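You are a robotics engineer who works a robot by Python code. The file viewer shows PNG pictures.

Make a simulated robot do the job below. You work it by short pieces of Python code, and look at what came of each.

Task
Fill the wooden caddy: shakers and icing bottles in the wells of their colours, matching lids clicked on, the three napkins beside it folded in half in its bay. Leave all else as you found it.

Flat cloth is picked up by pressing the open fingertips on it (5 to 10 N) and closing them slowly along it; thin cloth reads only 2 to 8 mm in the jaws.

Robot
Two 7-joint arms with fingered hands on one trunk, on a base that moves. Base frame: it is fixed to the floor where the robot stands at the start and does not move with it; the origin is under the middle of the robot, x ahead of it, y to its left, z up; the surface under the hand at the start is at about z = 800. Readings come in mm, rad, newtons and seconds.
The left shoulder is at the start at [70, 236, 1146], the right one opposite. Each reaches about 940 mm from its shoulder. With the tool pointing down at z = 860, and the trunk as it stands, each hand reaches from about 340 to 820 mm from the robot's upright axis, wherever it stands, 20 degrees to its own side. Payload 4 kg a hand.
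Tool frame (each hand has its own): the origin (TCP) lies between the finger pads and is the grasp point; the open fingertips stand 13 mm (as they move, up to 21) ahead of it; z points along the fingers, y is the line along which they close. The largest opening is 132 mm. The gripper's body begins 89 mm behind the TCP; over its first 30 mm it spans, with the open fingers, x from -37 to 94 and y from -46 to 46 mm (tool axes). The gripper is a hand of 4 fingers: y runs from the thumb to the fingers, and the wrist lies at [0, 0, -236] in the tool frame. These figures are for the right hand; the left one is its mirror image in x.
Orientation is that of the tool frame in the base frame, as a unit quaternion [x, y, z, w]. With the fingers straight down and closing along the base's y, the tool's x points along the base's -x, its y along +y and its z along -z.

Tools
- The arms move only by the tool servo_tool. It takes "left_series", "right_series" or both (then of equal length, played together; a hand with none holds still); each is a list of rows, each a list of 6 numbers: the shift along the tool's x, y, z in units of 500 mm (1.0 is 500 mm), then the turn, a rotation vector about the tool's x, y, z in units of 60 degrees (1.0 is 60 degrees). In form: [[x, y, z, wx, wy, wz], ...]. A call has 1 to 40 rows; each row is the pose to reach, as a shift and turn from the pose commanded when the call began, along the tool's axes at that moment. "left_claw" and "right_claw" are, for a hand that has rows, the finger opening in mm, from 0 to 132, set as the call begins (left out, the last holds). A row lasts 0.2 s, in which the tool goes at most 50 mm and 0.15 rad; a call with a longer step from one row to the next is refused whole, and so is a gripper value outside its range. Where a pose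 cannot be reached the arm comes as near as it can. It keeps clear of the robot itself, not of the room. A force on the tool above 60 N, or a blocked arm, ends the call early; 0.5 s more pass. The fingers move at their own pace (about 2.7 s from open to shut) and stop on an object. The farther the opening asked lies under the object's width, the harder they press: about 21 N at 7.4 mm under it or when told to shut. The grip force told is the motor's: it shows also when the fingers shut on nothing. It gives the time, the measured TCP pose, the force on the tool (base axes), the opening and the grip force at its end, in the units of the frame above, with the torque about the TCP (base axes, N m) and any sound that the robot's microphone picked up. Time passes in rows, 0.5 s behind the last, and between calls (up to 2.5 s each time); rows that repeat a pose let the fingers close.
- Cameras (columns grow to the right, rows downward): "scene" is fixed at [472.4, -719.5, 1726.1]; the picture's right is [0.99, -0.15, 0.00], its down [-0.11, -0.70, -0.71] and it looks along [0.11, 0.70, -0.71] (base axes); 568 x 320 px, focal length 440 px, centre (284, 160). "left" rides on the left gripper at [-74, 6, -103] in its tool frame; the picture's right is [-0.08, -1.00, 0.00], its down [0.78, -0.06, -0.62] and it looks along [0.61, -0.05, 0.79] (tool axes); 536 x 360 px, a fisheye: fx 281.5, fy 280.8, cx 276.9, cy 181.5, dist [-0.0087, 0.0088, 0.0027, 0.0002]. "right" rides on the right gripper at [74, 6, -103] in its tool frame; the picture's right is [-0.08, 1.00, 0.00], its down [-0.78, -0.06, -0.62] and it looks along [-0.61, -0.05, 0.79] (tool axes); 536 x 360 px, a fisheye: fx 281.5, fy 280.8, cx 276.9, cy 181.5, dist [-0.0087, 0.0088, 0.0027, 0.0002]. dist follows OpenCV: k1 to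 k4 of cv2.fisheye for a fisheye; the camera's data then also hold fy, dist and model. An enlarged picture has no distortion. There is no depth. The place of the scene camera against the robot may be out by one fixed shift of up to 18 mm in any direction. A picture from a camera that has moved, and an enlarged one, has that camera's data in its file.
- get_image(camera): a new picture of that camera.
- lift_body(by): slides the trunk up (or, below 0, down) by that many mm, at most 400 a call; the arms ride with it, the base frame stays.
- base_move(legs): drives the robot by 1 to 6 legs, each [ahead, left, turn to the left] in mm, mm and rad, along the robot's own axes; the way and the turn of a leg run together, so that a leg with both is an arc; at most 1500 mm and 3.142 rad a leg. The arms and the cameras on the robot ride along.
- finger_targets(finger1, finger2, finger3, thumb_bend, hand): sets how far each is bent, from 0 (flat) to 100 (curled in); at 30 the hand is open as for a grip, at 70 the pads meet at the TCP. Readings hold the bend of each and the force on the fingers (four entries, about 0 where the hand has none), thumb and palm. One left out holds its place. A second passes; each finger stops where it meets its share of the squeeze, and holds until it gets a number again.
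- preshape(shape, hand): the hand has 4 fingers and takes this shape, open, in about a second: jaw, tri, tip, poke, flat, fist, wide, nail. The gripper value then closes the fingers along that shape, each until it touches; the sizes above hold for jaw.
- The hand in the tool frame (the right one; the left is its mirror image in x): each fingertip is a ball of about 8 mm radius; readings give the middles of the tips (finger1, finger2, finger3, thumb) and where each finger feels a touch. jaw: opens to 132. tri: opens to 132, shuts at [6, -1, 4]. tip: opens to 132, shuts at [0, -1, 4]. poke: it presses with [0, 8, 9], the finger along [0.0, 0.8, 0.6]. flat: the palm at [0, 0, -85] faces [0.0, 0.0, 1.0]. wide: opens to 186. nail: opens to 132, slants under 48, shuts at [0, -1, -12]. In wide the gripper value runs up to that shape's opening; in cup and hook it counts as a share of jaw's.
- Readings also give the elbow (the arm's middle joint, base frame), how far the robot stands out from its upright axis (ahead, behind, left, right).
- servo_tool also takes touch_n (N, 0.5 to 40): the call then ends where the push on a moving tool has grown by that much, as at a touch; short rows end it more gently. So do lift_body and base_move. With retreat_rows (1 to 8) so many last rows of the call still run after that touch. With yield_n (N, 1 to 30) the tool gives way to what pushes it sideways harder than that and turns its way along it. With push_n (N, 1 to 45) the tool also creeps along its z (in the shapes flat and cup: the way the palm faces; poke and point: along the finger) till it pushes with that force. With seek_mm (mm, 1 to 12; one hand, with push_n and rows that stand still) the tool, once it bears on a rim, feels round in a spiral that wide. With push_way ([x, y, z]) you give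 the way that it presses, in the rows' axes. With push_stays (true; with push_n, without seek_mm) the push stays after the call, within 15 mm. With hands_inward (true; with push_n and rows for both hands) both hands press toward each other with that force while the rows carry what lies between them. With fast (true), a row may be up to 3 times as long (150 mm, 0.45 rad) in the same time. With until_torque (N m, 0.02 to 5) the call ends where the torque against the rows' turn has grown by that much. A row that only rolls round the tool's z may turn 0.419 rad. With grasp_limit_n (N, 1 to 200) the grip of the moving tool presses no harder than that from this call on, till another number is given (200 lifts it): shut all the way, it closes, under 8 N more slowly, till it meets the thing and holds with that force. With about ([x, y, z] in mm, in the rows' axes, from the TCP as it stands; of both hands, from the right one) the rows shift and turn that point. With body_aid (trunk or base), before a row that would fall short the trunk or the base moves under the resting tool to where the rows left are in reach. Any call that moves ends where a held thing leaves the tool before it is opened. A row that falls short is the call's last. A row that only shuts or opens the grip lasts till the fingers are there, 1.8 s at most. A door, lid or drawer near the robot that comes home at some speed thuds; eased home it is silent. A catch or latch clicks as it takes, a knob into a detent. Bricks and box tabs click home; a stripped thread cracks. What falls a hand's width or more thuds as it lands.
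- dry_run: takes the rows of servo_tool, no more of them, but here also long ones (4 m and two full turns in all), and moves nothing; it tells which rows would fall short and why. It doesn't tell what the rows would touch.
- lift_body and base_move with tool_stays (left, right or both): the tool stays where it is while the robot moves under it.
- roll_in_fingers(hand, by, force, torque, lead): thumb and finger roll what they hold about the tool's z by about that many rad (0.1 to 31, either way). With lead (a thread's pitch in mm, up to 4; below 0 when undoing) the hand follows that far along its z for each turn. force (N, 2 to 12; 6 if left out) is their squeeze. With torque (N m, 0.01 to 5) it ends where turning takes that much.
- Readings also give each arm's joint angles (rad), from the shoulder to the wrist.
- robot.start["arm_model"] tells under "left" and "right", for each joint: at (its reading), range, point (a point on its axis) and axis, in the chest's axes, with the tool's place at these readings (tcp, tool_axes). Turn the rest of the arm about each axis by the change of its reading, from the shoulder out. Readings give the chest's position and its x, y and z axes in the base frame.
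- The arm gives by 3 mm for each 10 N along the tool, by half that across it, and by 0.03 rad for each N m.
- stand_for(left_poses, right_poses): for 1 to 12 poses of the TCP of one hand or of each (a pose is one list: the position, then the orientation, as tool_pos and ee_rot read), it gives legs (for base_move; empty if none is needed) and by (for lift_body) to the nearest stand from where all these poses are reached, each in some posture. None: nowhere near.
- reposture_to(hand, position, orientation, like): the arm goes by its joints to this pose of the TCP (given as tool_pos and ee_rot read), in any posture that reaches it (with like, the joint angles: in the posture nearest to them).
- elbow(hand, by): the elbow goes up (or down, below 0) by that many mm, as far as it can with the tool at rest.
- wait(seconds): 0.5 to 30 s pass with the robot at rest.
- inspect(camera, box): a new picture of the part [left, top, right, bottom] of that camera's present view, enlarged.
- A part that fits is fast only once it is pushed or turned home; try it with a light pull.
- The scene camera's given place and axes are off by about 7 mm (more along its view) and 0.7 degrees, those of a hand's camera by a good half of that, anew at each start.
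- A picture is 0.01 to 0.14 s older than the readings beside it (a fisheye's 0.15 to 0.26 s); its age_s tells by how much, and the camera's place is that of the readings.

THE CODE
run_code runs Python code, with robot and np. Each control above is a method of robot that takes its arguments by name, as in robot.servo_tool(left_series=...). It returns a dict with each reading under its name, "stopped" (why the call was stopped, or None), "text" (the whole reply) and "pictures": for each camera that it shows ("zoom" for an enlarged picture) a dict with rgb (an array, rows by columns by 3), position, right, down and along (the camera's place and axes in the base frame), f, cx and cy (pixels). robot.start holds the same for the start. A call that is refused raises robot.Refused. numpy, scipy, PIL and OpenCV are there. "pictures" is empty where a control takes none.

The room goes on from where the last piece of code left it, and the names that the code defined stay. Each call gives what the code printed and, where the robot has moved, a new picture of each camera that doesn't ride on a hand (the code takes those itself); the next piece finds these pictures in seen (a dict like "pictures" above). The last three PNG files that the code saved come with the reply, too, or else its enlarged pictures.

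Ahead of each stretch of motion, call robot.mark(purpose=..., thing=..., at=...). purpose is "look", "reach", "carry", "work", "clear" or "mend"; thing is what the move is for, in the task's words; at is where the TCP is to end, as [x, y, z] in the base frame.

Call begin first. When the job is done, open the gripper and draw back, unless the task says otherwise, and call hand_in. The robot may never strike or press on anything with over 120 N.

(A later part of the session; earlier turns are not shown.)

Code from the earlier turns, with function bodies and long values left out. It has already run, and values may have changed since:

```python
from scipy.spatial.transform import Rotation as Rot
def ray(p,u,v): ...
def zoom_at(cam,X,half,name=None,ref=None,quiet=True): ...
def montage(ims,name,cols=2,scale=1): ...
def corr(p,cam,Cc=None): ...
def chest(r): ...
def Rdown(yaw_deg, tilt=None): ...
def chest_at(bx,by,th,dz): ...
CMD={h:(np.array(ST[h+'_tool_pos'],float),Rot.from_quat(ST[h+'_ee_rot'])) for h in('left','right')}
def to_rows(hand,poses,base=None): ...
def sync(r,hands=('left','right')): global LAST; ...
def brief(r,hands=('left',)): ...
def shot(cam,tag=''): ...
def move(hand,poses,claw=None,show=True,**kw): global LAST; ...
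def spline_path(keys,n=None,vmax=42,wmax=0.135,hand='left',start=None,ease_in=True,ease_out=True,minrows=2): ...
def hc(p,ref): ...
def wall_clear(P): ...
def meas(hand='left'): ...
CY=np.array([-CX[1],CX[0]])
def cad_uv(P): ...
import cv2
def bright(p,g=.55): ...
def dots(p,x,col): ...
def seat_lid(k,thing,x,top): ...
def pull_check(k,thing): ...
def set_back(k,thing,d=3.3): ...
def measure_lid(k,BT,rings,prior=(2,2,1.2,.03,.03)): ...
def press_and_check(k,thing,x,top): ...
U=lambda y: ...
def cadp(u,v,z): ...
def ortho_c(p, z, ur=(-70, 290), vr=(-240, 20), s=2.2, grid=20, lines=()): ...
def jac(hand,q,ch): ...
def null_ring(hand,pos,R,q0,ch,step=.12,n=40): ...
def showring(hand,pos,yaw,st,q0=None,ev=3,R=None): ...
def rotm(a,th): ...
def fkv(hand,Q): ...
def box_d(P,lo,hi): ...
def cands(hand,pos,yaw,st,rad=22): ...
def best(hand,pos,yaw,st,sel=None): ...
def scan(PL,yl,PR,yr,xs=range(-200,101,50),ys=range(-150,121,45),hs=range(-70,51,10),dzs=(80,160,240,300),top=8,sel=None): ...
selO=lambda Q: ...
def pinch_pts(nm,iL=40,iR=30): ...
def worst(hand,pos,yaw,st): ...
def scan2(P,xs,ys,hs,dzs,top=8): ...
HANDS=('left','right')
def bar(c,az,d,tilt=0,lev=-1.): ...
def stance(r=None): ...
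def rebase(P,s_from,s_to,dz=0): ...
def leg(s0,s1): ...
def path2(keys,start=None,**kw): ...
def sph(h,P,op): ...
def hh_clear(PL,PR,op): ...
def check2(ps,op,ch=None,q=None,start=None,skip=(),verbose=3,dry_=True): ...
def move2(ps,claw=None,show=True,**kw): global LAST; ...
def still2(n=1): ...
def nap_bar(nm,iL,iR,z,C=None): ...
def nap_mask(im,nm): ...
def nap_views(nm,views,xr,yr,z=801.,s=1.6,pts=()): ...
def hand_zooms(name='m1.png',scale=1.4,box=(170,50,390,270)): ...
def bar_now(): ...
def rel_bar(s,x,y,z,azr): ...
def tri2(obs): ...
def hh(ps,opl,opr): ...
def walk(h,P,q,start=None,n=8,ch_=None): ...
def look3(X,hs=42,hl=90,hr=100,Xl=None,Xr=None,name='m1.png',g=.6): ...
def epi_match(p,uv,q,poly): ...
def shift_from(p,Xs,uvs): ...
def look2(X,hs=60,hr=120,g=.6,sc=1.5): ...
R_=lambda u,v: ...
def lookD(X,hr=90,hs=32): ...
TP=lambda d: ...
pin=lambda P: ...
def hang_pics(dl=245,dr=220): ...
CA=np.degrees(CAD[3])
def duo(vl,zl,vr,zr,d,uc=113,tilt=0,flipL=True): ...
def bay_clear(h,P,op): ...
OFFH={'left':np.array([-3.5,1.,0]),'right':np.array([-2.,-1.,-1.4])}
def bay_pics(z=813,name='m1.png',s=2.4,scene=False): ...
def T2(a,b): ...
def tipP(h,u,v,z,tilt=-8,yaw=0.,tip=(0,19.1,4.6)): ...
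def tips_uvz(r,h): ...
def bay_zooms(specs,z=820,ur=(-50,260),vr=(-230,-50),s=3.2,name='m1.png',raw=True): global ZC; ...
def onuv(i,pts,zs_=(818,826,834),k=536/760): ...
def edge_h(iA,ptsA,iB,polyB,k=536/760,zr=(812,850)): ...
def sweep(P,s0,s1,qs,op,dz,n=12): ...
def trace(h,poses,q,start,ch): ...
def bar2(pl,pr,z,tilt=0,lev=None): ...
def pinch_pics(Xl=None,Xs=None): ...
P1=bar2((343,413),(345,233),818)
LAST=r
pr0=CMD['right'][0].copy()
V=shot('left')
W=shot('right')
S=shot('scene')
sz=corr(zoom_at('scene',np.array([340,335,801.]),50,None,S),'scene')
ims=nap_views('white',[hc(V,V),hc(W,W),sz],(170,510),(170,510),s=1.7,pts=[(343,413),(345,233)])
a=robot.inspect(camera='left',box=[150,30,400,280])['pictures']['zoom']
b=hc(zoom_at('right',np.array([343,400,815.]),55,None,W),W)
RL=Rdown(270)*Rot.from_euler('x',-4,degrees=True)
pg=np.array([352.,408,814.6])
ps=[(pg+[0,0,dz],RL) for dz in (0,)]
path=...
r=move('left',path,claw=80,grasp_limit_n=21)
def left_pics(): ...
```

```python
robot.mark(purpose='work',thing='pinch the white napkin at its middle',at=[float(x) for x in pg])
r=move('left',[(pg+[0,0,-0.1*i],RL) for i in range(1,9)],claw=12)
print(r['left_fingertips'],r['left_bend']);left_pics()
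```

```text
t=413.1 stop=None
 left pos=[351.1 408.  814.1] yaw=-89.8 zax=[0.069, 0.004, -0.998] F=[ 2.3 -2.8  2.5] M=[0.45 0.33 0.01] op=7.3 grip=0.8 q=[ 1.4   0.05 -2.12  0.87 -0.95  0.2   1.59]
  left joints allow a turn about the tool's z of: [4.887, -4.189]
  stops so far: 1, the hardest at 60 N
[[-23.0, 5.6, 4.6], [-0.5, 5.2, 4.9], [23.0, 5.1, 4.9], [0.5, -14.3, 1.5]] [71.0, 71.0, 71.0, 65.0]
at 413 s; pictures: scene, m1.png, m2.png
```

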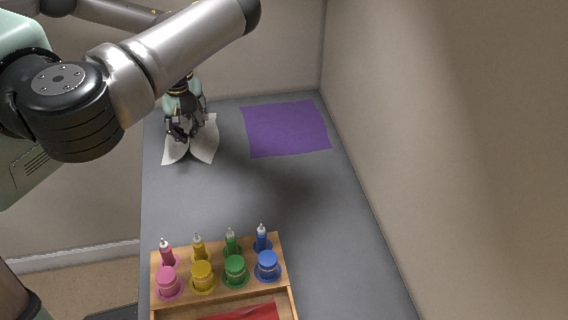

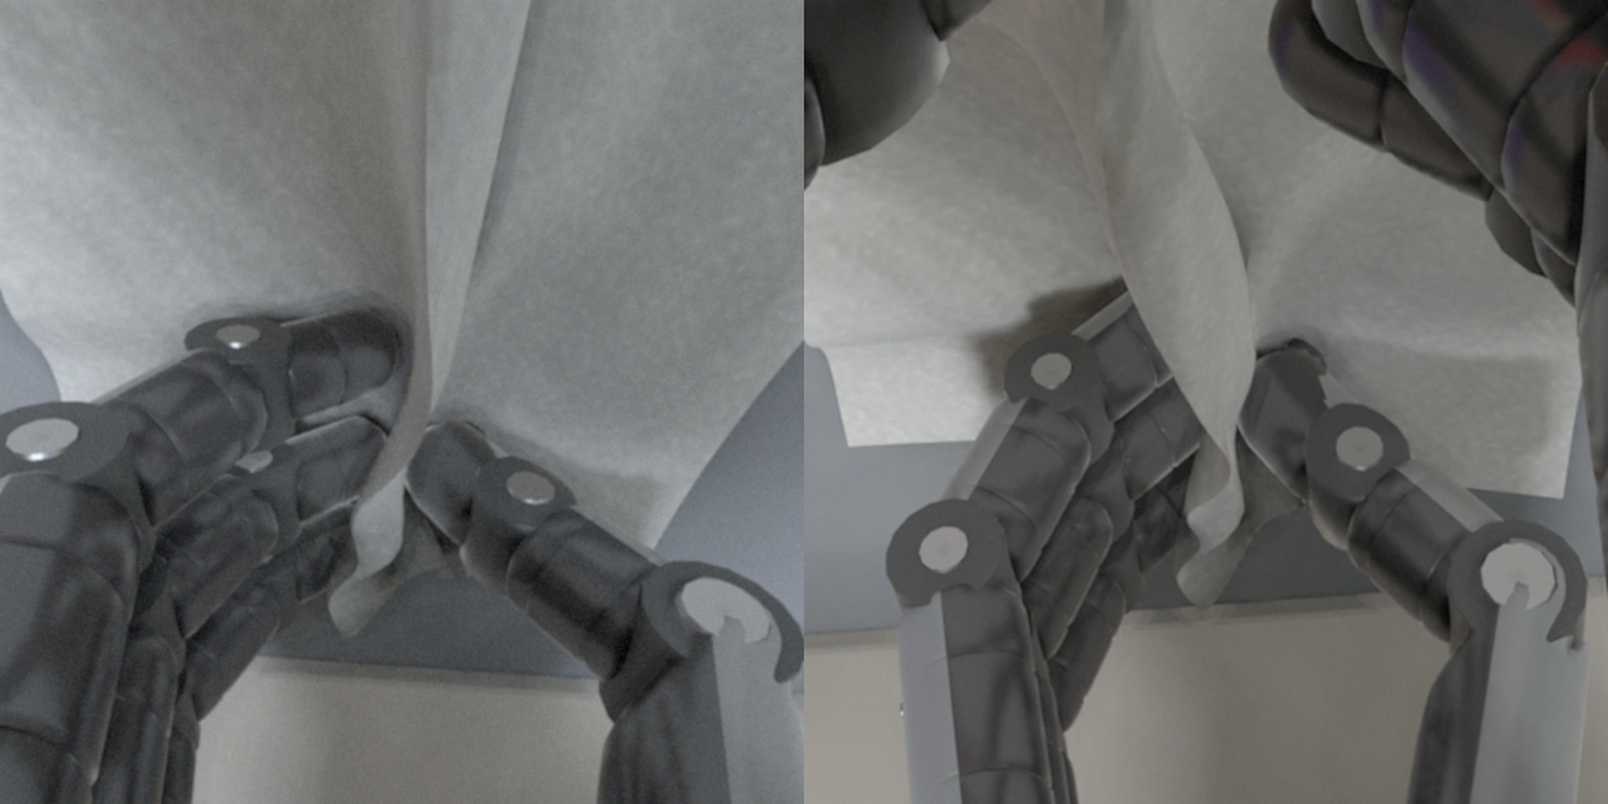

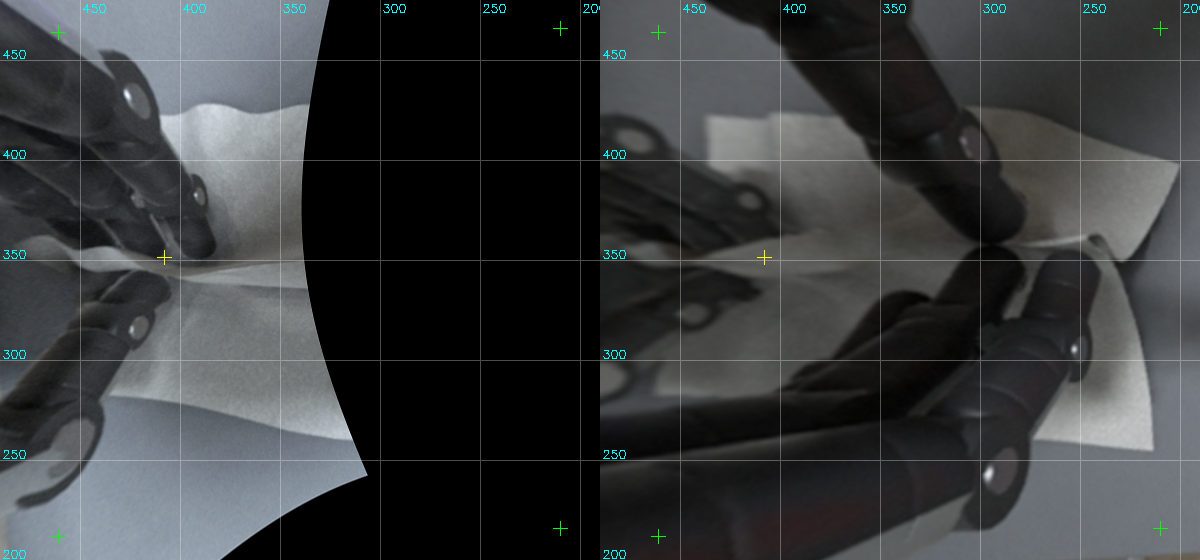

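```python
p=CMD['left'][0].copy()
r=move('left',[(p+[0,0,1],RL),(p+[0,0,1.5],RL),(p+[0,0,1.5],RL)],claw=0,grasp_limit_n=10)
print(r['left_fingertips'],r['left_bend'])
robot.mark(purpose='carry',thing='white napkin',at=[340,320,950])
up={'left':(np.array([346.,409,850]),Rdown(270)*Rot.from_euler('x',-2,degrees=True)),'right':(np.array([338.,235,905]),CMD['right'][1])}
ps=path2([up],vmax=9);r=move2(ps)
print(r['left_fingertips'],r['left_bend'])
V,W,sz=pinch_pics()
```

```text
t=414.0 stop=None
 left pos=[351.1 407.7 815.2] yaw=-89.8 zax=[0.069, 0.004, -0.998] F=[ 1.9 -2.8  1.9] M=[0.46 0.3  0.01] op=3.3 grip=10.2 q=[ 1.4   0.05 -2.12  0.88 -0.95  0.2   1.59]
  left joints allow a turn about the tool's z of: [4.887, -4.189]
  stops so far: 1, the hardest at 60 N
[[-22.8, 1.6, 2.9], [-0.5, 5.2, 4.9], [23.1, 1.0, 3.4], [-0.4, -12.9, 1.9]] [73.0, 71.0, 73.0, 67.0]
t=415.7 stop=None
 left pos=[345.1 408.4 849.8] yaw=-89.8 zax=[0.04, 0.003, -0.999] F=[ 2.2 -2.8  1.8] M=[ 0.46  0.35 -0.01] op=2.3 grip=9.8 q=[ 1.47  0.08 -2.09  0.95 -1.03  0.2   1.61]
 right pos=[338.1 234.6 904.3] yaw=90.6 zax=[-0.006, -0.003, -1.0] F=[ 0.  -0.3  0.4] M=[ 0.02 -0.01  0.02] op=10.9 grip=10.7 q=[ 1.66  0.18 -2.08  1.66 -1.07  0.04  0.82]
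  left joints allow a turn about the tool's z of: [4.887, -1.92]
  right joints allow a turn about the tool's z of: [2.269, -4.014]
  stops so far: 1, the hardest at 60 N
[[-22.9, -0.7, 3.6], [-0.3, 5.6, 6.2], [22.3, -0.2, 2.7], [0.2, -12.3, 1.8]] [73.0, 71.0, 74.0, 67.0]
at 416 s; pictures: scene, m1.png
```

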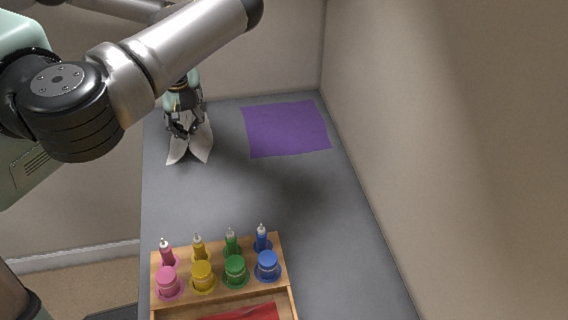

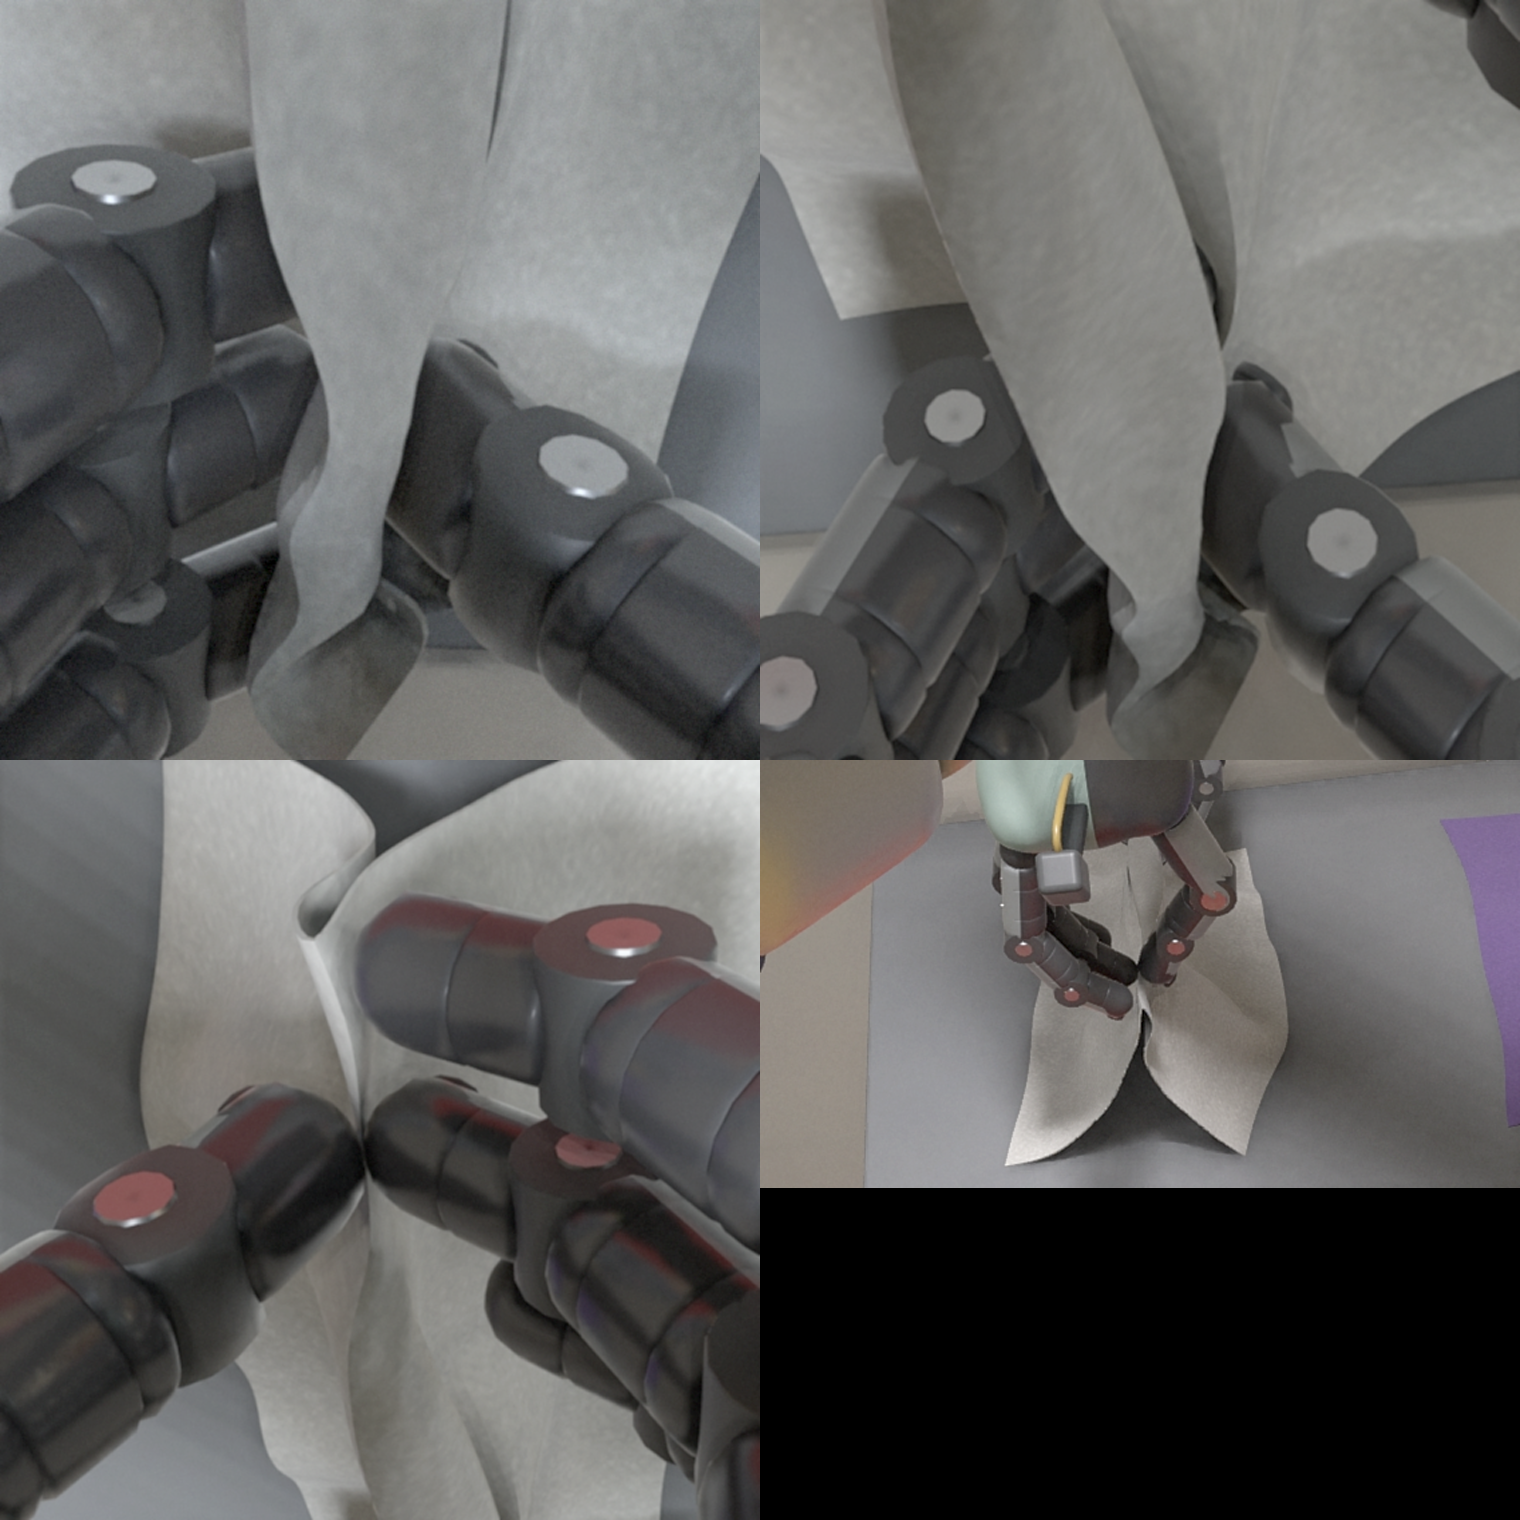

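```python
def duo2(ul,vl,zl,ur,vr,zr,tilt=0,yaw=0.):
    a=np.radians(CA+yaw);T=Rot.from_rotvec(np.array([np.cos(a),np.sin(a),0])*np.radians(tilt))
    return {'left':(cadp(ul,vl,zl)+OFFH['left'],T*Rdown(CA+yaw+180)),'right':(cadp(ur,vr,zr)+OFFH['right'],T*Rdown(CA+yaw))}
s0=stance();ch0=chest(LAST);dz0=ch0[0][2]-1145.7
lay=[duo2(197,-62,900,21,-62,942),duo2(197,-62,890,21,-62,932),duo2(196,-98,855,22,-98,897,8),duo2(194,-125,835,24,-168,836,15),duo2(194,-185,860,24,-185,855,15)]
for SB in [(58,-30,-45),(58,-30,-38),(40,-30,-45),(40,-50,-40),(30,-60,-35),(20,-30,-45),(20,-70,-30),(40,0,-50)]:
    SB=np.array(SB,float);top=duo2(197,-75,1043,21,-75,1085);rb=rebase(top,SB,s0)
    mid={h:(CMD[h][0]+[-8,-12,75],CMD[h][1]) for h in HANDS};o=[]
    for h in HANDS:
        q,E,W,JM=trace(h,[mid[h],rb[h]],np.array(LAST[h+'_joint angles']),CMD[h],ch0)
        q2,E2,W2,JM2=trace(h,[k[h] for k in lay],q,top[h],chest_at(*SB,dz0))
        o.append((rb[h][0][:2].round().tolist(),round(float(E),1),round(W),round(float(JM),2),q.round(2).tolist(),round(float(E2),1),round(float(JM2),2)))
    print(SB);print('   ',o[0]);print('   ',o[1])
```

```text
[ 58. -30. -45.]
    ([198.0, 334.0], 0.1, 70, 0.09, [1.81, 0.57, -1.83, 1.93, -1.38, 0.14, 2.19], 0.1, 0.12)
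    ([236.0, 164.0], 0.1, 310, 0.21, [1.97, 0.18, -1.77, 2.11, -1.26, 0.27, 1.09], 0.1, 0.24)
[ 58. -30. -38.]
    ([254.0, 309.0], 0.1, 88, 0.1, [1.8, 0.4, -1.82, 1.81, -1.37, 0.16, 2.12], 3.7, 0.02)
    ([271.0, 136.0], 0.1, 304, 0.2, [1.98, 0.31, -1.79, 2.22, -1.27, 0.25, 1.18], 0.1, 0.23)
[ 40. -30. -45.]
    ([195.0, 352.0], 0.1, 69, 0.09, [1.81, 0.59, -1.85, 1.89, -1.38, 0.15, 2.14], 0.2, 0.12)
    ([234.0, 181.0], 0.1, 310, 0.2, [1.96, 0.15, -1.78, 2.04, -1.26, 0.28, 1.05], 0.1, 0.24)
[ 40. -50. -40.]
    ([217.0, 334.0], 0.1, 75, 0.1, [1.81, 0.52, -1.84, 1.87, -1.37, 0.15, 2.1], 0.2, 0.11)
    ([241.0, 161.0], 0.1, 310, 0.2, [1.96, 0.19, -1.77, 2.12, -1.27, 0.27, 1.17], 0.1, 0.23)
[ 30. -60. -35.]
    ([247.0, 325.0], 0.1, 85, 0.11, [1.81, 0.43, -1.84, 1.79, -1.35, 0.17, 2.03], 1.2, 0.02)
    ([256.0, 151.0], 0.1, 309, 0.19, [1.96, 0.25, -1.77, 2.16, -1.28, 0.26, 1.24], 0.1, 0.22)
[ 20. -30. -45.]
    ([192.0, 371.0], 0.1, 69, 0.1, [1.82, 0.6, -1.87, 1.84, -1.37, 0.16, 2.07], 0.3, 0.12)
    ([231.0, 201.0], 0.0, 310, 0.2, [1.96, 0.11, -1.79, 1.96, -1.26, 0.29, 1.01], 0.1, 0.24)
[ 20. -70. -30.]
    ([278.0, 315.0], 0.1, 98, 0.12, [1.81, 0.33, -1.85, 1.71, -1.34, 0.19, 1.95], 24.4, 0.02)
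    ([271.0, 141.0], 0.1, 305, 0.18, [1.96, 0.3, -1.78, 2.19, -1.28, 0.25, 1.3], 0.1, 0.22)
[ 40.   0. -50.]
    ([181.0, 372.0], 0.1, 66, 0.08, [1.81, 0.64, -1.85, 1.87, -1.38, 0.15, 2.16], 0.2, 0.12)
    ([235.0, 205.0], 0.0, 310, 0.21, [1.97, 0.11, -1.8, 1.95, -1.25, 0.3, 0.9], 0.1, 0.25)
at 416 s; pictures: none, as the robot has not moved
```

```python
def bar3(c,az,d,zl,zr):
    P=bar([c[0],c[1],0],az,d,lev=0);return {'left':(P['left'][0]+[0,0,zl],P['left'][1]),'right':(P['right'][0]+[0,0,zr],P['right'][1])}
SB=np.array([50.,-30,-45]);top=duo2(197,-70,985,21,-70,1027)
for c,az in [((340,320),88),((335,290),90),((330,260),92),((350,250),92),((320,240),95),((300,260),98),((340,220),95)]:
    C=bar3(c,az,175,1040,1084);mid={h:(CMD[h][0]*.75+C[h][0]*.25+[0,0,40],CMD[h][1]) for h in HANDS};rb=rebase(C,s0,SB);o=[]
    for h in HANDS:
        q,E,W,JM=trace(h,[mid[h],C[h]],np.array(LAST[h+'_joint angles']),CMD[h],ch0)
        q2,E2,W2,JM2=trace(h,[top[h]]+[k[h] for k in lay],q,rb[h],chest_at(*SB,dz0))
        o.append((np.ravel(cad_uv(rb[h][0])).round().tolist(),round(float(E),1),round(W),round(float(JM),2),q.round(2).tolist(),round(float(E2),1),round(float(JM2),2)))
    print(c,az);print('   ',o[0]);print('   ',o[1])
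```

```text
(340, 320) 88
    ([227.0, -231.0], 0.0, 128, 0.15, [1.79, 0.13, -1.98, 1.14, -1.31, 0.36, 1.61], 0.2, 0.12)
    ([57.0, -188.0], 0.0, 312, 0.19, [1.96, 0.26, -1.89, 1.8, -1.28, 0.32, 0.93], 0.1, 0.21)
(335, 290) 90
    ([199.0, -217.0], 0.0, 123, 0.14, [1.79, 0.17, -1.93, 1.29, -1.33, 0.3, 1.74], 0.1, 0.12)
    ([28.0, -180.0], 0.0, 302, 0.19, [1.97, 0.32, -1.88, 1.93, -1.27, 0.29, 0.95], 0.1, 0.21)
(330, 260) 92
    ([172.0, -202.0], 0.0, 119, 0.13, [1.79, 0.2, -1.88, 1.41, -1.34, 0.25, 1.88], 0.1, 0.12)
    ([-1.0, -172.0], 0.0, 291, 0.2, [1.99, 0.38, -1.87, 2.05, -1.27, 0.28, 0.98], 0.1, 0.22)
(350, 250) 92
    ([158.0, -220.0], 0.0, 126, 0.12, [1.78, 0.14, -1.88, 1.35, -1.34, 0.26, 1.88], 0.2, 0.11)
    ([-15.0, -189.0], 0.0, 281, 0.2, [2.0, 0.44, -1.89, 2.07, -1.27, 0.27, 0.94], 0.1, 0.22)
(320, 240) 95
    ([155.0, -184.0], 0.0, 112, 0.11, [1.78, 0.24, -1.85, 1.53, -1.36, 0.21, 2.01], 0.1, 0.12)
    ([-19.0, -162.0], 0.0, 287, 0.2, [2.0, 0.41, -1.86, 2.13, -1.26, 0.27, 0.98], 0.1, 0.22)
(300, 260) 98
    ([179.0, -164.0], 0.0, 99, 0.11, [1.79, 0.32, -1.85, 1.58, -1.36, 0.2, 2.03], 0.1, 0.12)
    ([5.0, -151.0], 0.0, 300, 0.21, [1.99, 0.34, -1.86, 2.06, -1.26, 0.28, 0.94], 0.1, 0.22)
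(340, 220) 95
    ([131.0, -199.0], 0.0, 121, 0.1, [1.77, 0.18, -1.83, 1.49, -1.36, 0.22, 2.04], 0.2, 0.11)
    ([-42.0, -178.0], 0.0, 273, 0.2, [2.01, 0.49, -1.89, 2.18, -1.26, 0.26, 0.95], 0.1, 0.23)
at 416 s; pictures: none, as the robot has not moved
```

```python
C=bar3((326,282),93,175,1040,1084)
M=bar3((337,308),89.5,175,925,970)
ps=path2([M],vmax=16);check2(ps,5,verbose=0)
robot.mark(purpose='carry',thing='white napkin',at=[float(x) for x in cadp(108,-150,836)])
r=move2(ps)
V=shot('left');W=shot('right');S=shot('scene');pl,pr=meas('left')[0],meas('right')[0]
a=hc(zoom_at('left',pl-[0,20,55],95,None,V),V);b=hc(zoom_at('right',pr-[0,-10,90],80,None,W),W);z=corr(zoom_at('scene',pr-[0,-30,70],45,None,S),'scene')
ZC=[a,b,z];montage([cv2.resize(bright(p,.7)['rgb'],(760,int(760*p['rgb'].shape[0]/p['rgb'].shape[1])),interpolation=cv2.INTER_CUBIC)[:760] for p in ZC],'m1.png',cols=2);print([p['rgb'].shape for p in ZC])
```

```text
left ik err 0.0 elbow-wall 131 joint margin [1.36 0.46 0.47 0.89 0.3  1.78 1.34] clear (np.float64(25.792103058694124), 'wall')
right ik err 0.0 elbow-wall 307 joint margin [1.2  0.59 0.49 0.72 0.32 1.9  2.1 ] clear (np.float64(199.63337318092493), 'wall')
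rows 7 hand-hand 38.6
dry: every row is in reach
t=417.5 stop=None
 left pos=[336.3 394.8 925. ] yaw=-90.2 zax=[-0.001, -0.004, -1.0] F=[ 2.  -3.   1.9] M=[ 0.51  0.28 -0.03] op=2.3 grip=10.0 q=[ 1.62  0.13 -2.05  1.15 -1.15  0.23  1.69]
 right pos=[336.3 220.3 969.9] yaw=89.4 zax=[-0.0, -0.003, -1.0] F=[ 0.1 -0.2  0.3] M=[0.01 0.   0.02] op=10.9 grip=11.4 q=[ 1.77  0.24 -2.01  1.8  -1.15  0.1   0.92]
  left joints allow a turn about the tool's z of: [5.061, -1.571]
  right joints allow a turn about the tool's z of: [2.094, -4.189]
  stops so far: 1, the hardest at 60 N
[(536, 536, 3), (536, 536, 3), (320, 568, 3)]
at 419 s; pictures: scene, m1.png
```

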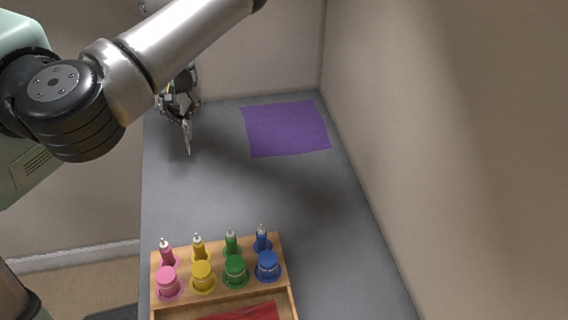

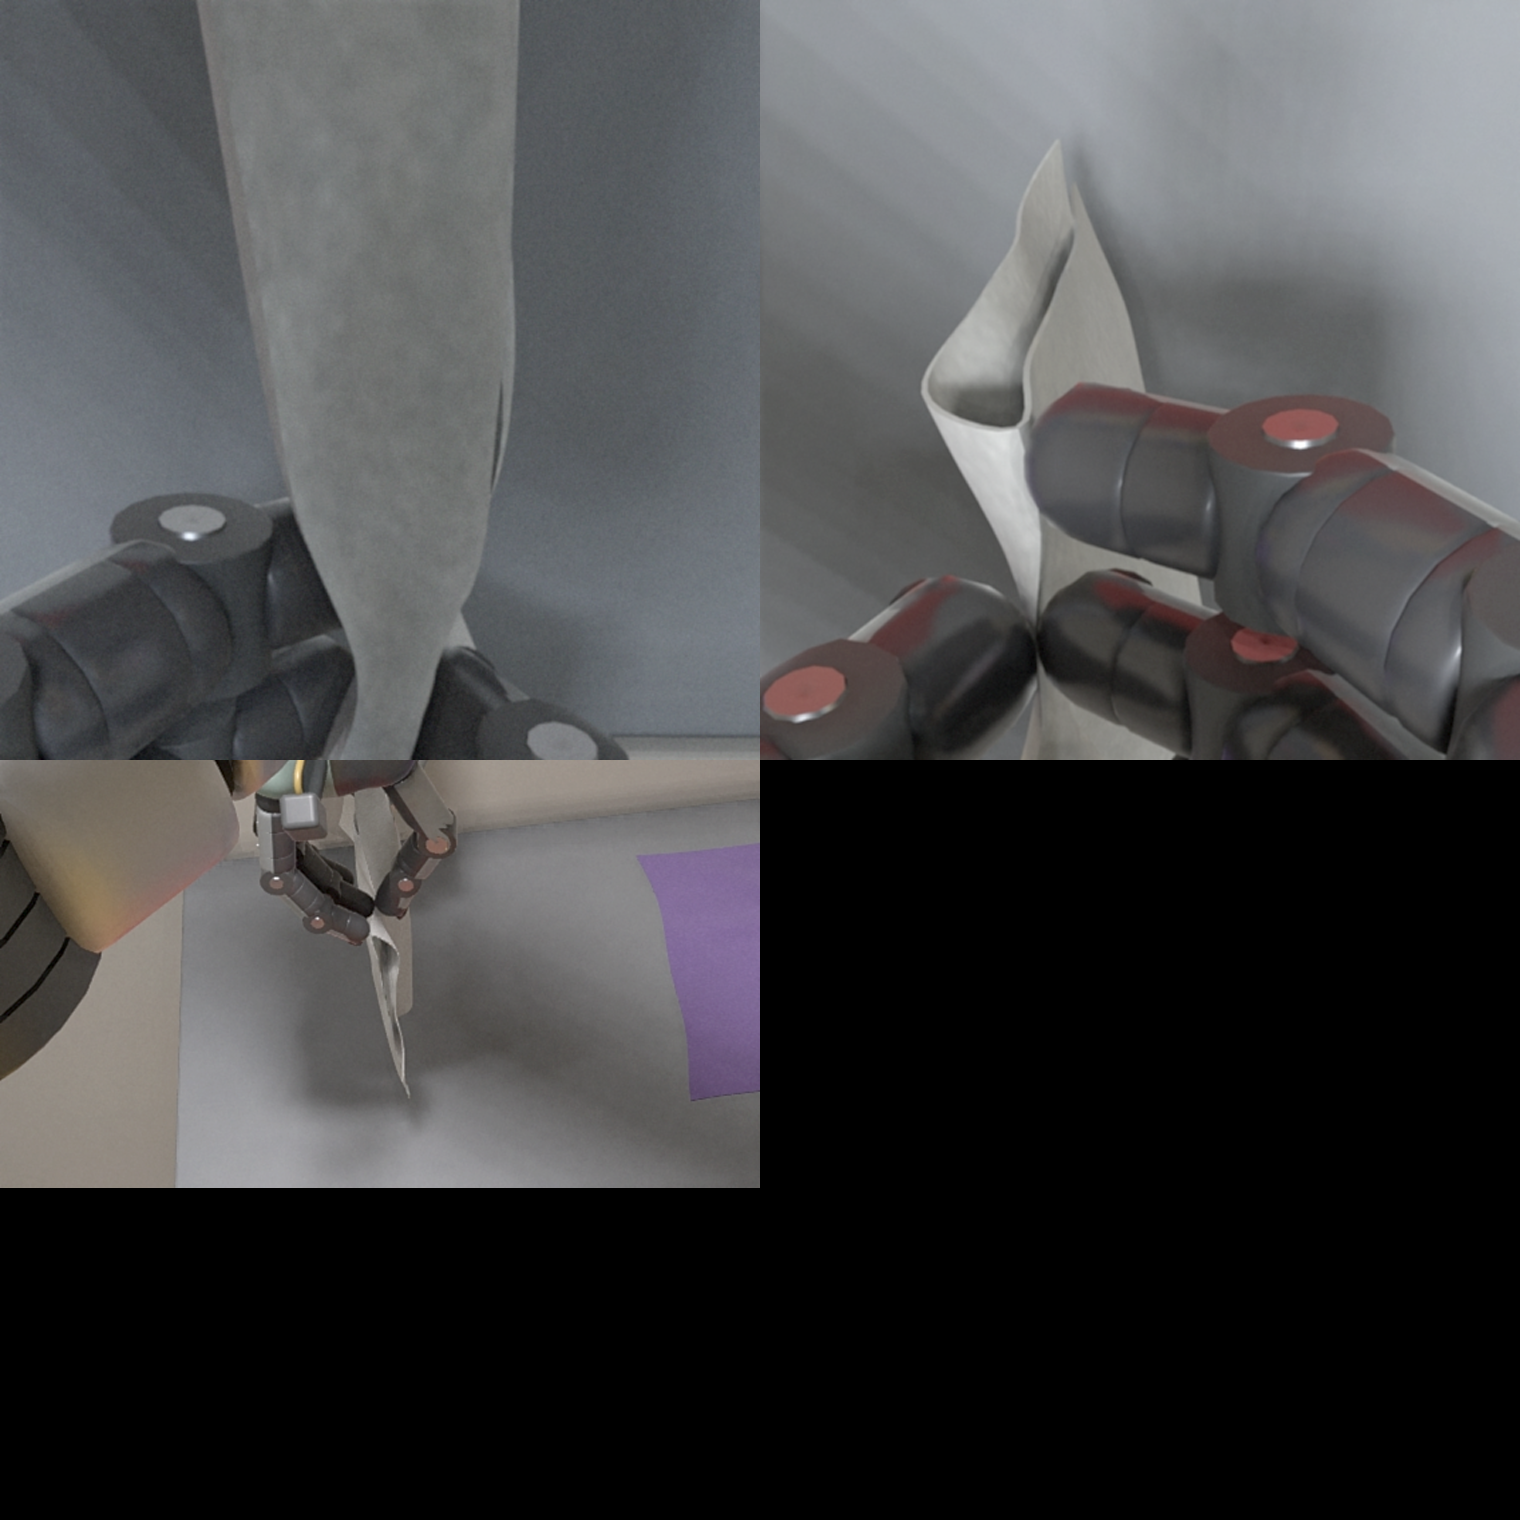

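```python
k=536/760;ks=568/760
z2=corr(zoom_at('scene',pr-[0,-10,115],14,None,S),'scene');b2=hc(zoom_at('right',pr-[0,10,125],28,None,W),W)
X,e=tri2([(b,((1058-760)*k,140*k)),(z,(409*ks,337*ks))]);print(X.round(),e,pr)
montage([cv2.resize(bright(b2,.7)['rgb'],(640,640)),cv2.resize(bright(z2,.7)['rgb'],(1136,640))],'m1.png',cols=2)
```

```text
[343. 190. 844.] [2.5, 2.5] [336.3 220.3 969.9]
at 421 s; pictures: none, as the robot has not moved
```

```python
ps=path2([C],vmax=22);qs=check2(ps,5,verbose=0)
r=move2(ps);print(r['left_elbow'],wall_clear(np.array(r['left_elbow'])))
if r['stopped'] is None and r['left_opening']>1 and r['right_opening']>6:
    qn={h:np.array(LAST[h+'_joint angles']) for h in HANDS};s0=stance();SB=np.array([50.,-30,-45])
    L=sweep(CMD,s0,SB,qn,5,LAST['chest position'][2]-1145.7,n=5)
    r=robot.base_move(legs=[L]);sync(r);brief(r,HANDS);print(stance(),[np.ravel(cad_uv(CMD[h][0])).round() for h in HANDS])
bay_pics(817)
```

```text
left ik err 0.1 elbow-wall 117 joint margin [1.16 0.53 0.52 1.11 0.15 1.72 1.16] clear (np.float64(39.62291138695025), 'wall')
right ik err 0.1 elbow-wall 301 joint margin [0.99 0.65 0.56 0.55 0.2  1.72 2.07] clear (np.float64(214.53933813322595), 'wall')
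rows 7 hand-hand 37.9
dry: every row is in reach
t=426.1 stop=None
 left pos=[ 320.1  368.3 1040. ] yaw=-86.8 zax=[-0.0, 0.003, -1.0] F=[ 2.  -2.8  2. ] M=[ 0.48  0.3  -0.03] op=2.3 grip=9.6 q=[ 1.86  0.21 -2.01  1.43 -1.24  0.33  1.91]
 right pos=[ 330.8  194.3 1083.5] yaw=92.6 zax=[-0.001, 0.001, -1.0] F=[-0.2  0.   0.3] M=[-0.02 -0.05  0.02] op=10.6 grip=10.8 q=[ 2.03  0.32 -1.94  1.99 -1.2   0.31  0.97]
  left joints allow a turn about the tool's z of: [5.236, -1.222]
  right joints allow a turn about the tool's z of: [2.094, -4.189]
  stops so far: 1, the hardest at 60 N
[38.9, 353.9, 1428.9] [122.27]
([25.0, -134.0, 54.0], [(64, 'wall'), (239, 'wall')], [118, 306])
([13.0, -107.0, 29.0], [(220, 'wall'), (224, 'gB')], [154, 323])
([13.0, -76.0, 4.0], [(155, 'wall'), (142, 'gB')], [266, 415])
([27.0, -49.0, -20.0], [(130, 'bB'), (168, 'gB')], [302, 564])
([50.0, -30.0, -45.0], [(185, 'caddy'), (222, 'pL')], [282, 745])
t=430.8 stop=None
 left pos=[ 510.3 -393.8 1039.9] yaw=175.5 zax=[0.004, -0.0, -1.0] F=[-2.8 -1.4  1.9] M=[ 0.18 -0.47 -0.02] op=2.3 grip=9.8 q=[ 1.86  0.21 -2.01  1.44 -1.24  0.33  1.91]
 right pos=[ 336.8 -381.1 1083.8] yaw=-5.0 zax=[0.004, -0.0, -1.0] F=[-0.1  0.1  0.2] M=[-0.03  0.01  0.02] op=10.6 grip=10.8 q=[ 2.03  0.32 -1.93  1.99 -1.2   0.31  0.97]
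  stops so far: 1, the hardest at 60 N
[ 47.4  -36.7  -44.29] [array([ 201., -197.]), array([  29., -174.])]
at 431 s; pictures: scene, m1.png
```

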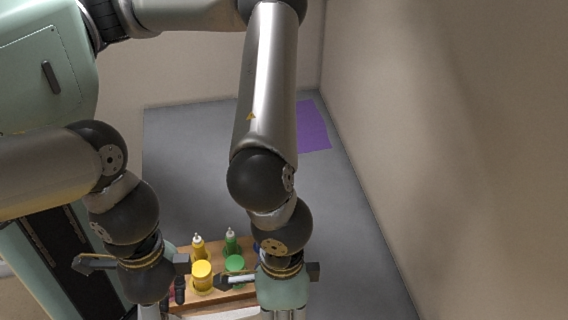

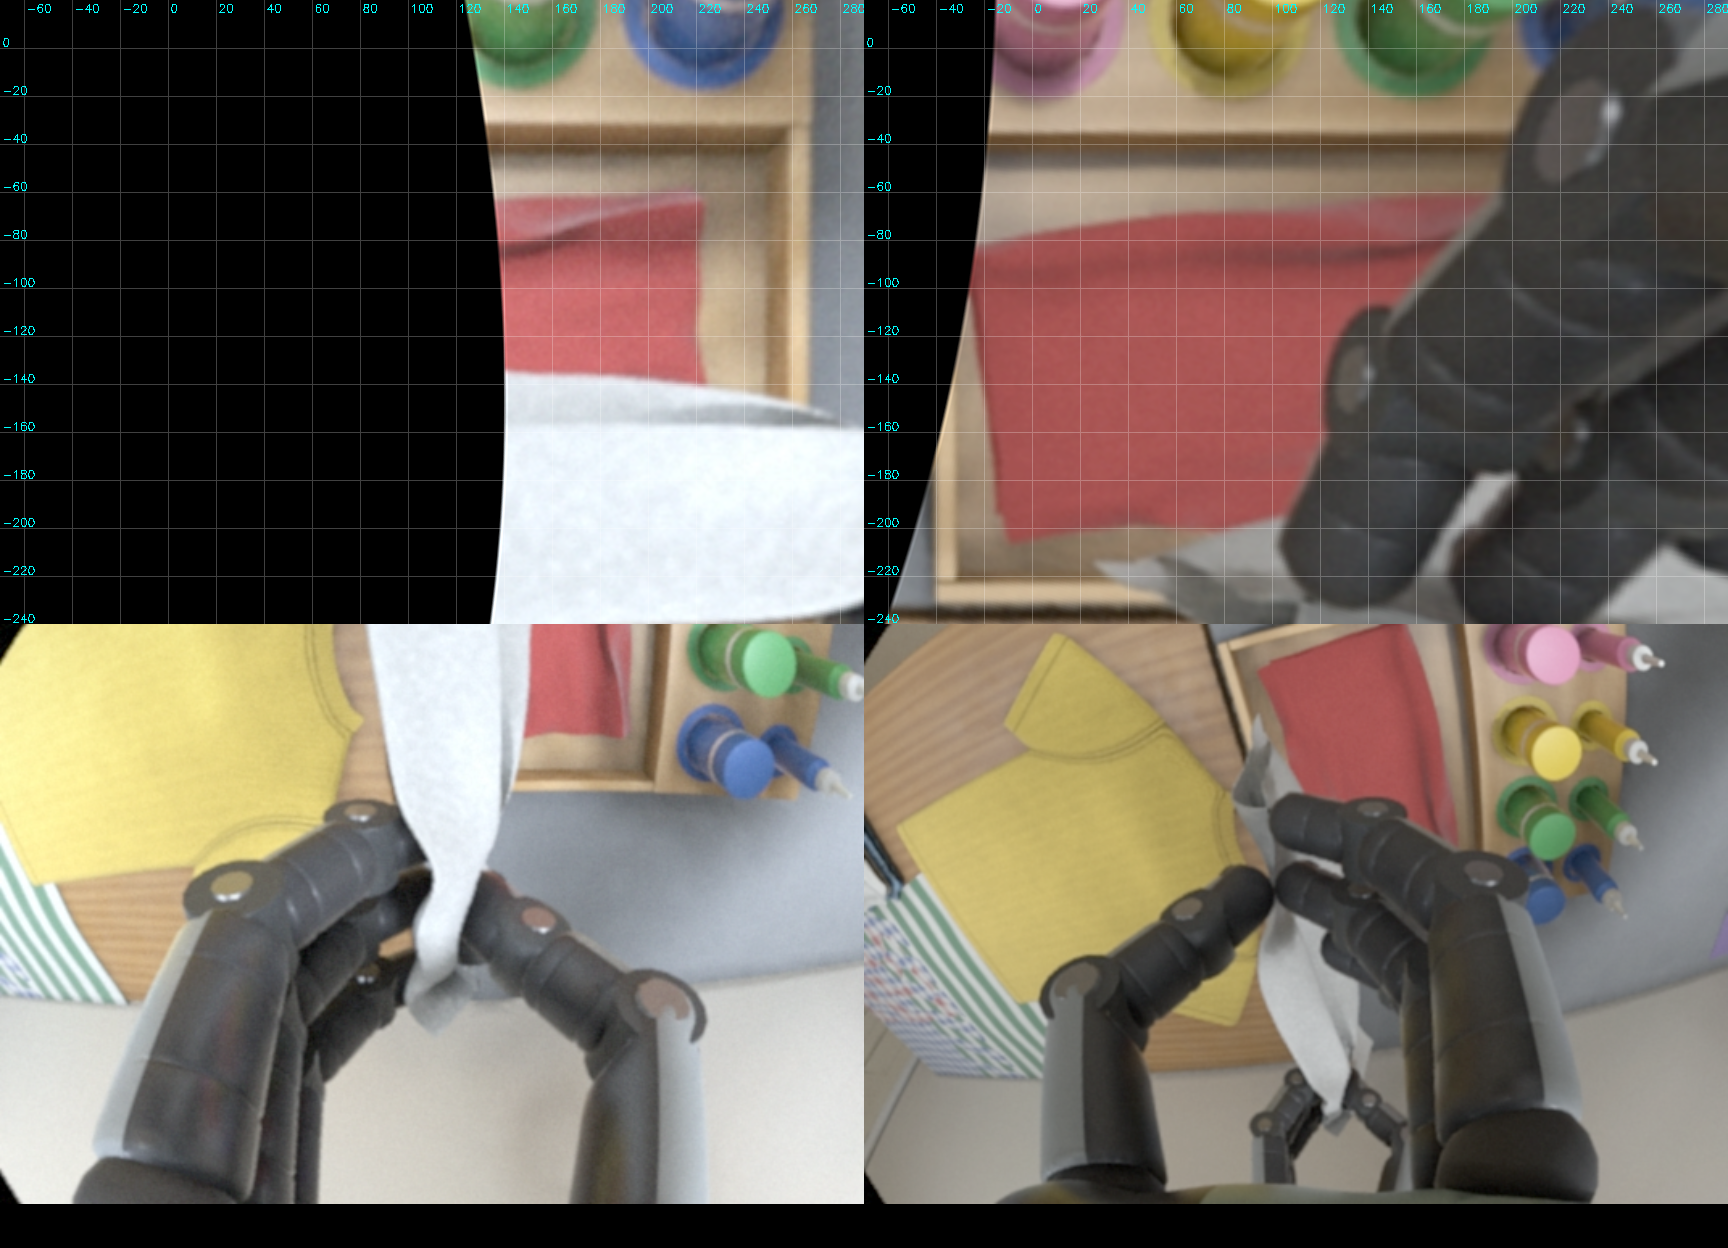

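```python
ps=path2([duo2(197,-105,975,20,-100,1019),duo2(197,-66,922,19,-66,966)],vmax=20,wmax=.05);check2(ps,5,verbose=0)
robot.mark(purpose='carry',thing='white napkin',at=[float(x) for x in cadp(108,-150,836)])
r=move2(ps)
def lay_pics(z=830,dzl=70,dzr=120):
    global ZC
    V=shot('left');W=shot('right');S=shot('scene');pl,pr=meas('left')[0],meas('right')[0]
    zs_=corr(zoom_at('scene',cadp(108,-50,860),55,None,S),'scene')
    ps_=[hc(V,V),hc(W,W)]
    for p,h in zip(ps_,HANDS): p['position']=p['position']-OFFH[h]
    ZC=ps_+[zs_]
    montage([cv2.resize(bright(p,.75)['rgb'],(864,580),interpolation=cv2.INTER_CUBIC) for p in ps_]+[cv2.resize(bright(zs_,.8)['rgb'],(864,487)),ortho_c(bright(ps_[1],.7),z,s=2.2)],'m1.png',cols=2)
lay_pics()
```

```text
left ik err 0.2 elbow-wall 222 joint margin [1.11 0.63 0.48 0.67 0.23 1.69 0.86] clear (np.float64(33.581971208343234), 'bL')
right ik err 0.1 elbow-wall 653 joint margin [0.95 0.47 0.55 0.45 0.27 1.71 1.91] clear (np.float64(65.48290410227301), 'pL')
rows 11 hand-hand 35.7
dry: every row is in reach
t=434.9 stop=None
 left pos=[ 495.2 -262.7  922.1] yaw=-176.4 zax=[0.0, -0.004, -1.0] F=[-2.9 -1.4  1.9] M=[ 0.2  -0.48 -0.02] op=2.3 grip=10.2 q=[ 1.69  0.52 -2.07  1.86 -1.11 -0.03  2.14]
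 right pos=[ 319.3 -274.6  964.5] yaw=3.4 zax=[-0.004, -0.0, -1.0] F=[-0.2  0.2  0.1] M=[-0.04  0.    0.03] op=10.6 grip=10.9 q=[ 1.8   0.07 -2.    2.04 -1.1   0.02  1.1 ]
  left joints allow a turn about the tool's z of: [5.236, -0.873]
  right joints allow a turn about the tool's z of: [1.92, -4.189]
  stops so far: 1, the hardest at 60 N
at 435 s; pictures: scene, m1.png
```

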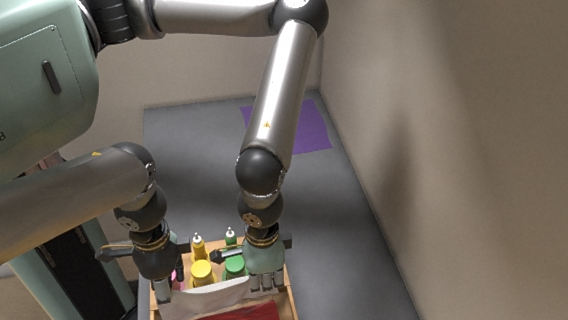

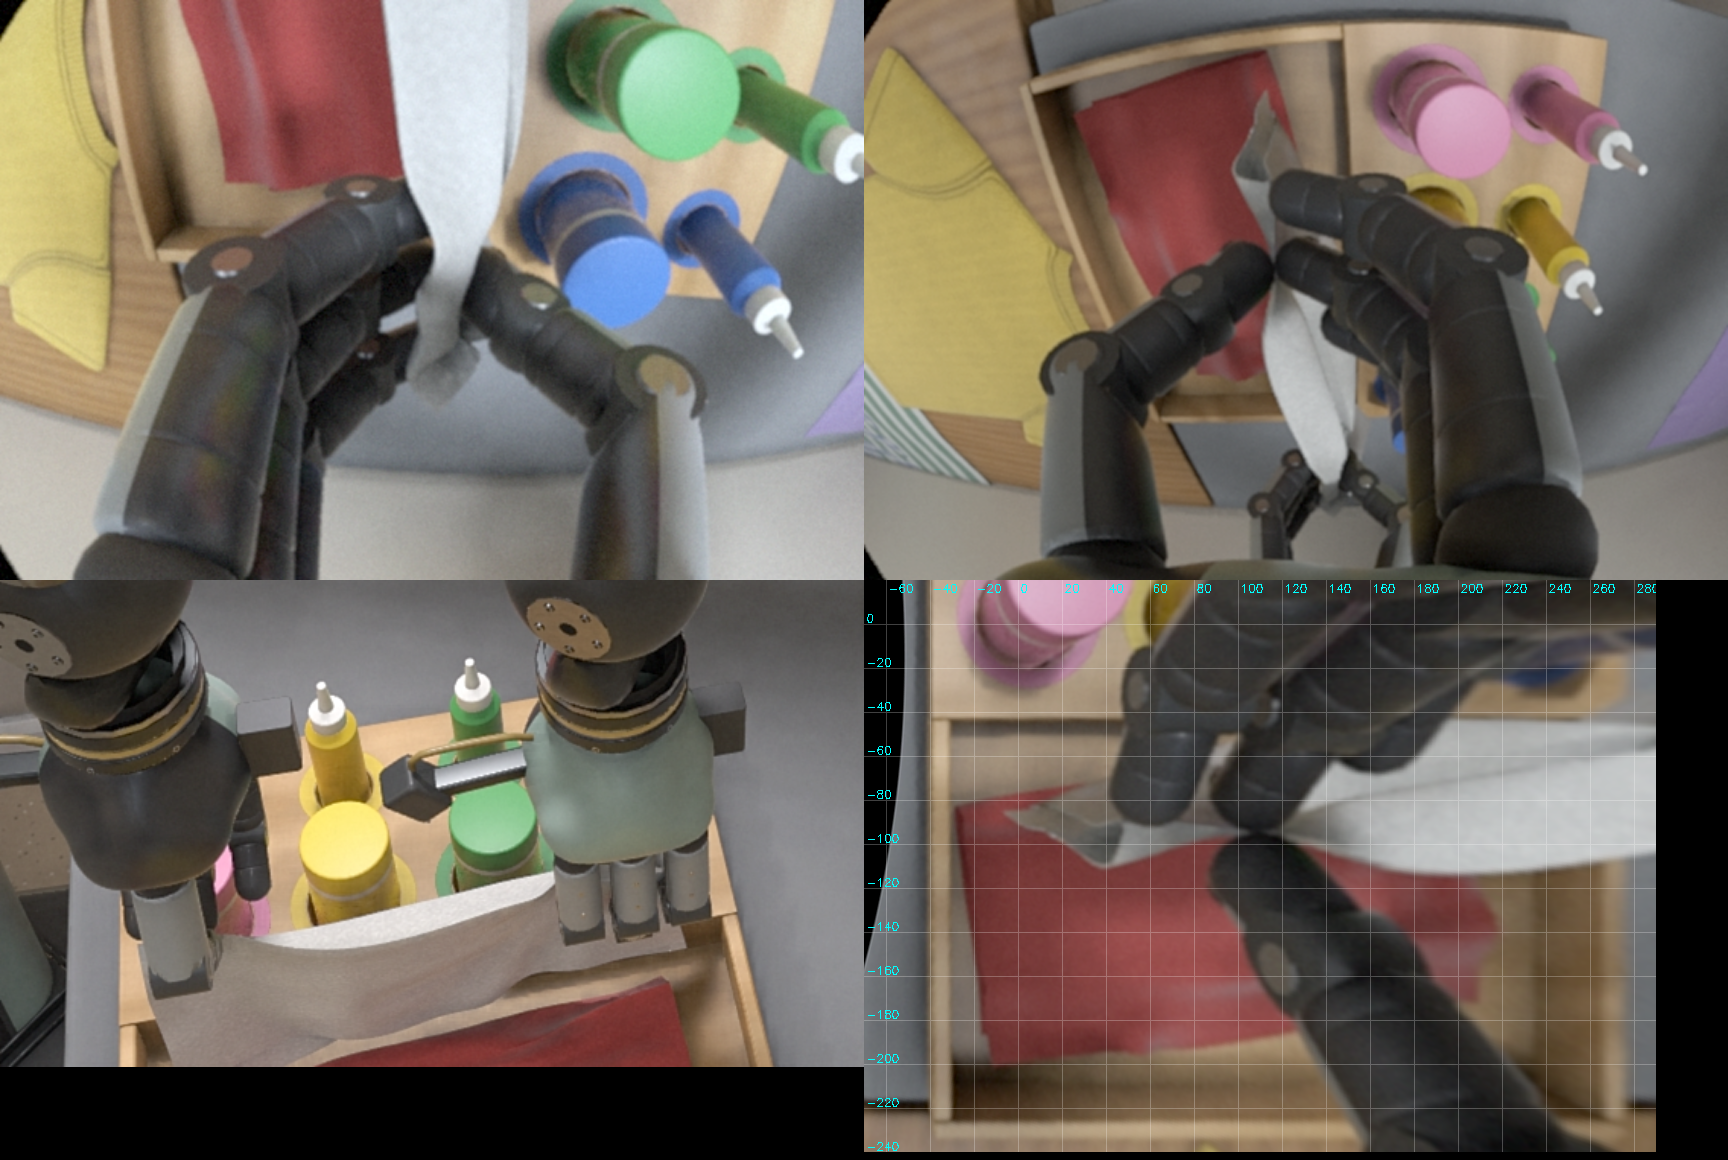

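```python
ks=568/864
def on_v(p,u_,v_,vv):
    d=np.ravel(ray(p,u_,v_));n=np.array([CY[0],CY[1],0]);t=((cadp(0,vv,0)-p['position'])@n)/(d@n);X=p['position']+t*d;return np.ravel(cad_uv(X))[0].round(),X[2].round()
for vv in (-50,-65,-80): print(vv,[tuple(float(t) for t in on_v(ZC[2],x*ks,(y-580)*ks,vv)) for x,y in [(685,948),(570,972),(520,975),(440,1020),(330,1043),(270,1060)]])
print('red ridge',[on_v(ZC[2],667*ks,(980-580)*ks,-62)],'block edge',on_v(ZC[2],715*ks,(917-580)*ks,-44))
```

```text
-50 [(231.0, 826.0), (173.0, 823.0), (148.0, 830.0), (106.0, 799.0), (51.0, 797.0), (21.0, 791.0)]
-65 [(228.0, 854.0), (172.0, 852.0), (148.0, 858.0), (107.0, 828.0), (54.0, 826.0), (25.0, 820.0)]
-80 [(225.0, 883.0), (171.0, 880.0), (148.0, 886.0), (108.0, 858.0), (57.0, 856.0), (29.0, 850.0)]
red ridge [(np.float64(219.0), np.float64(820.0))] block edge (np.float64(247.0), np.float64(840.0))
at 435 s; pictures: none, as the robot has not moved
```

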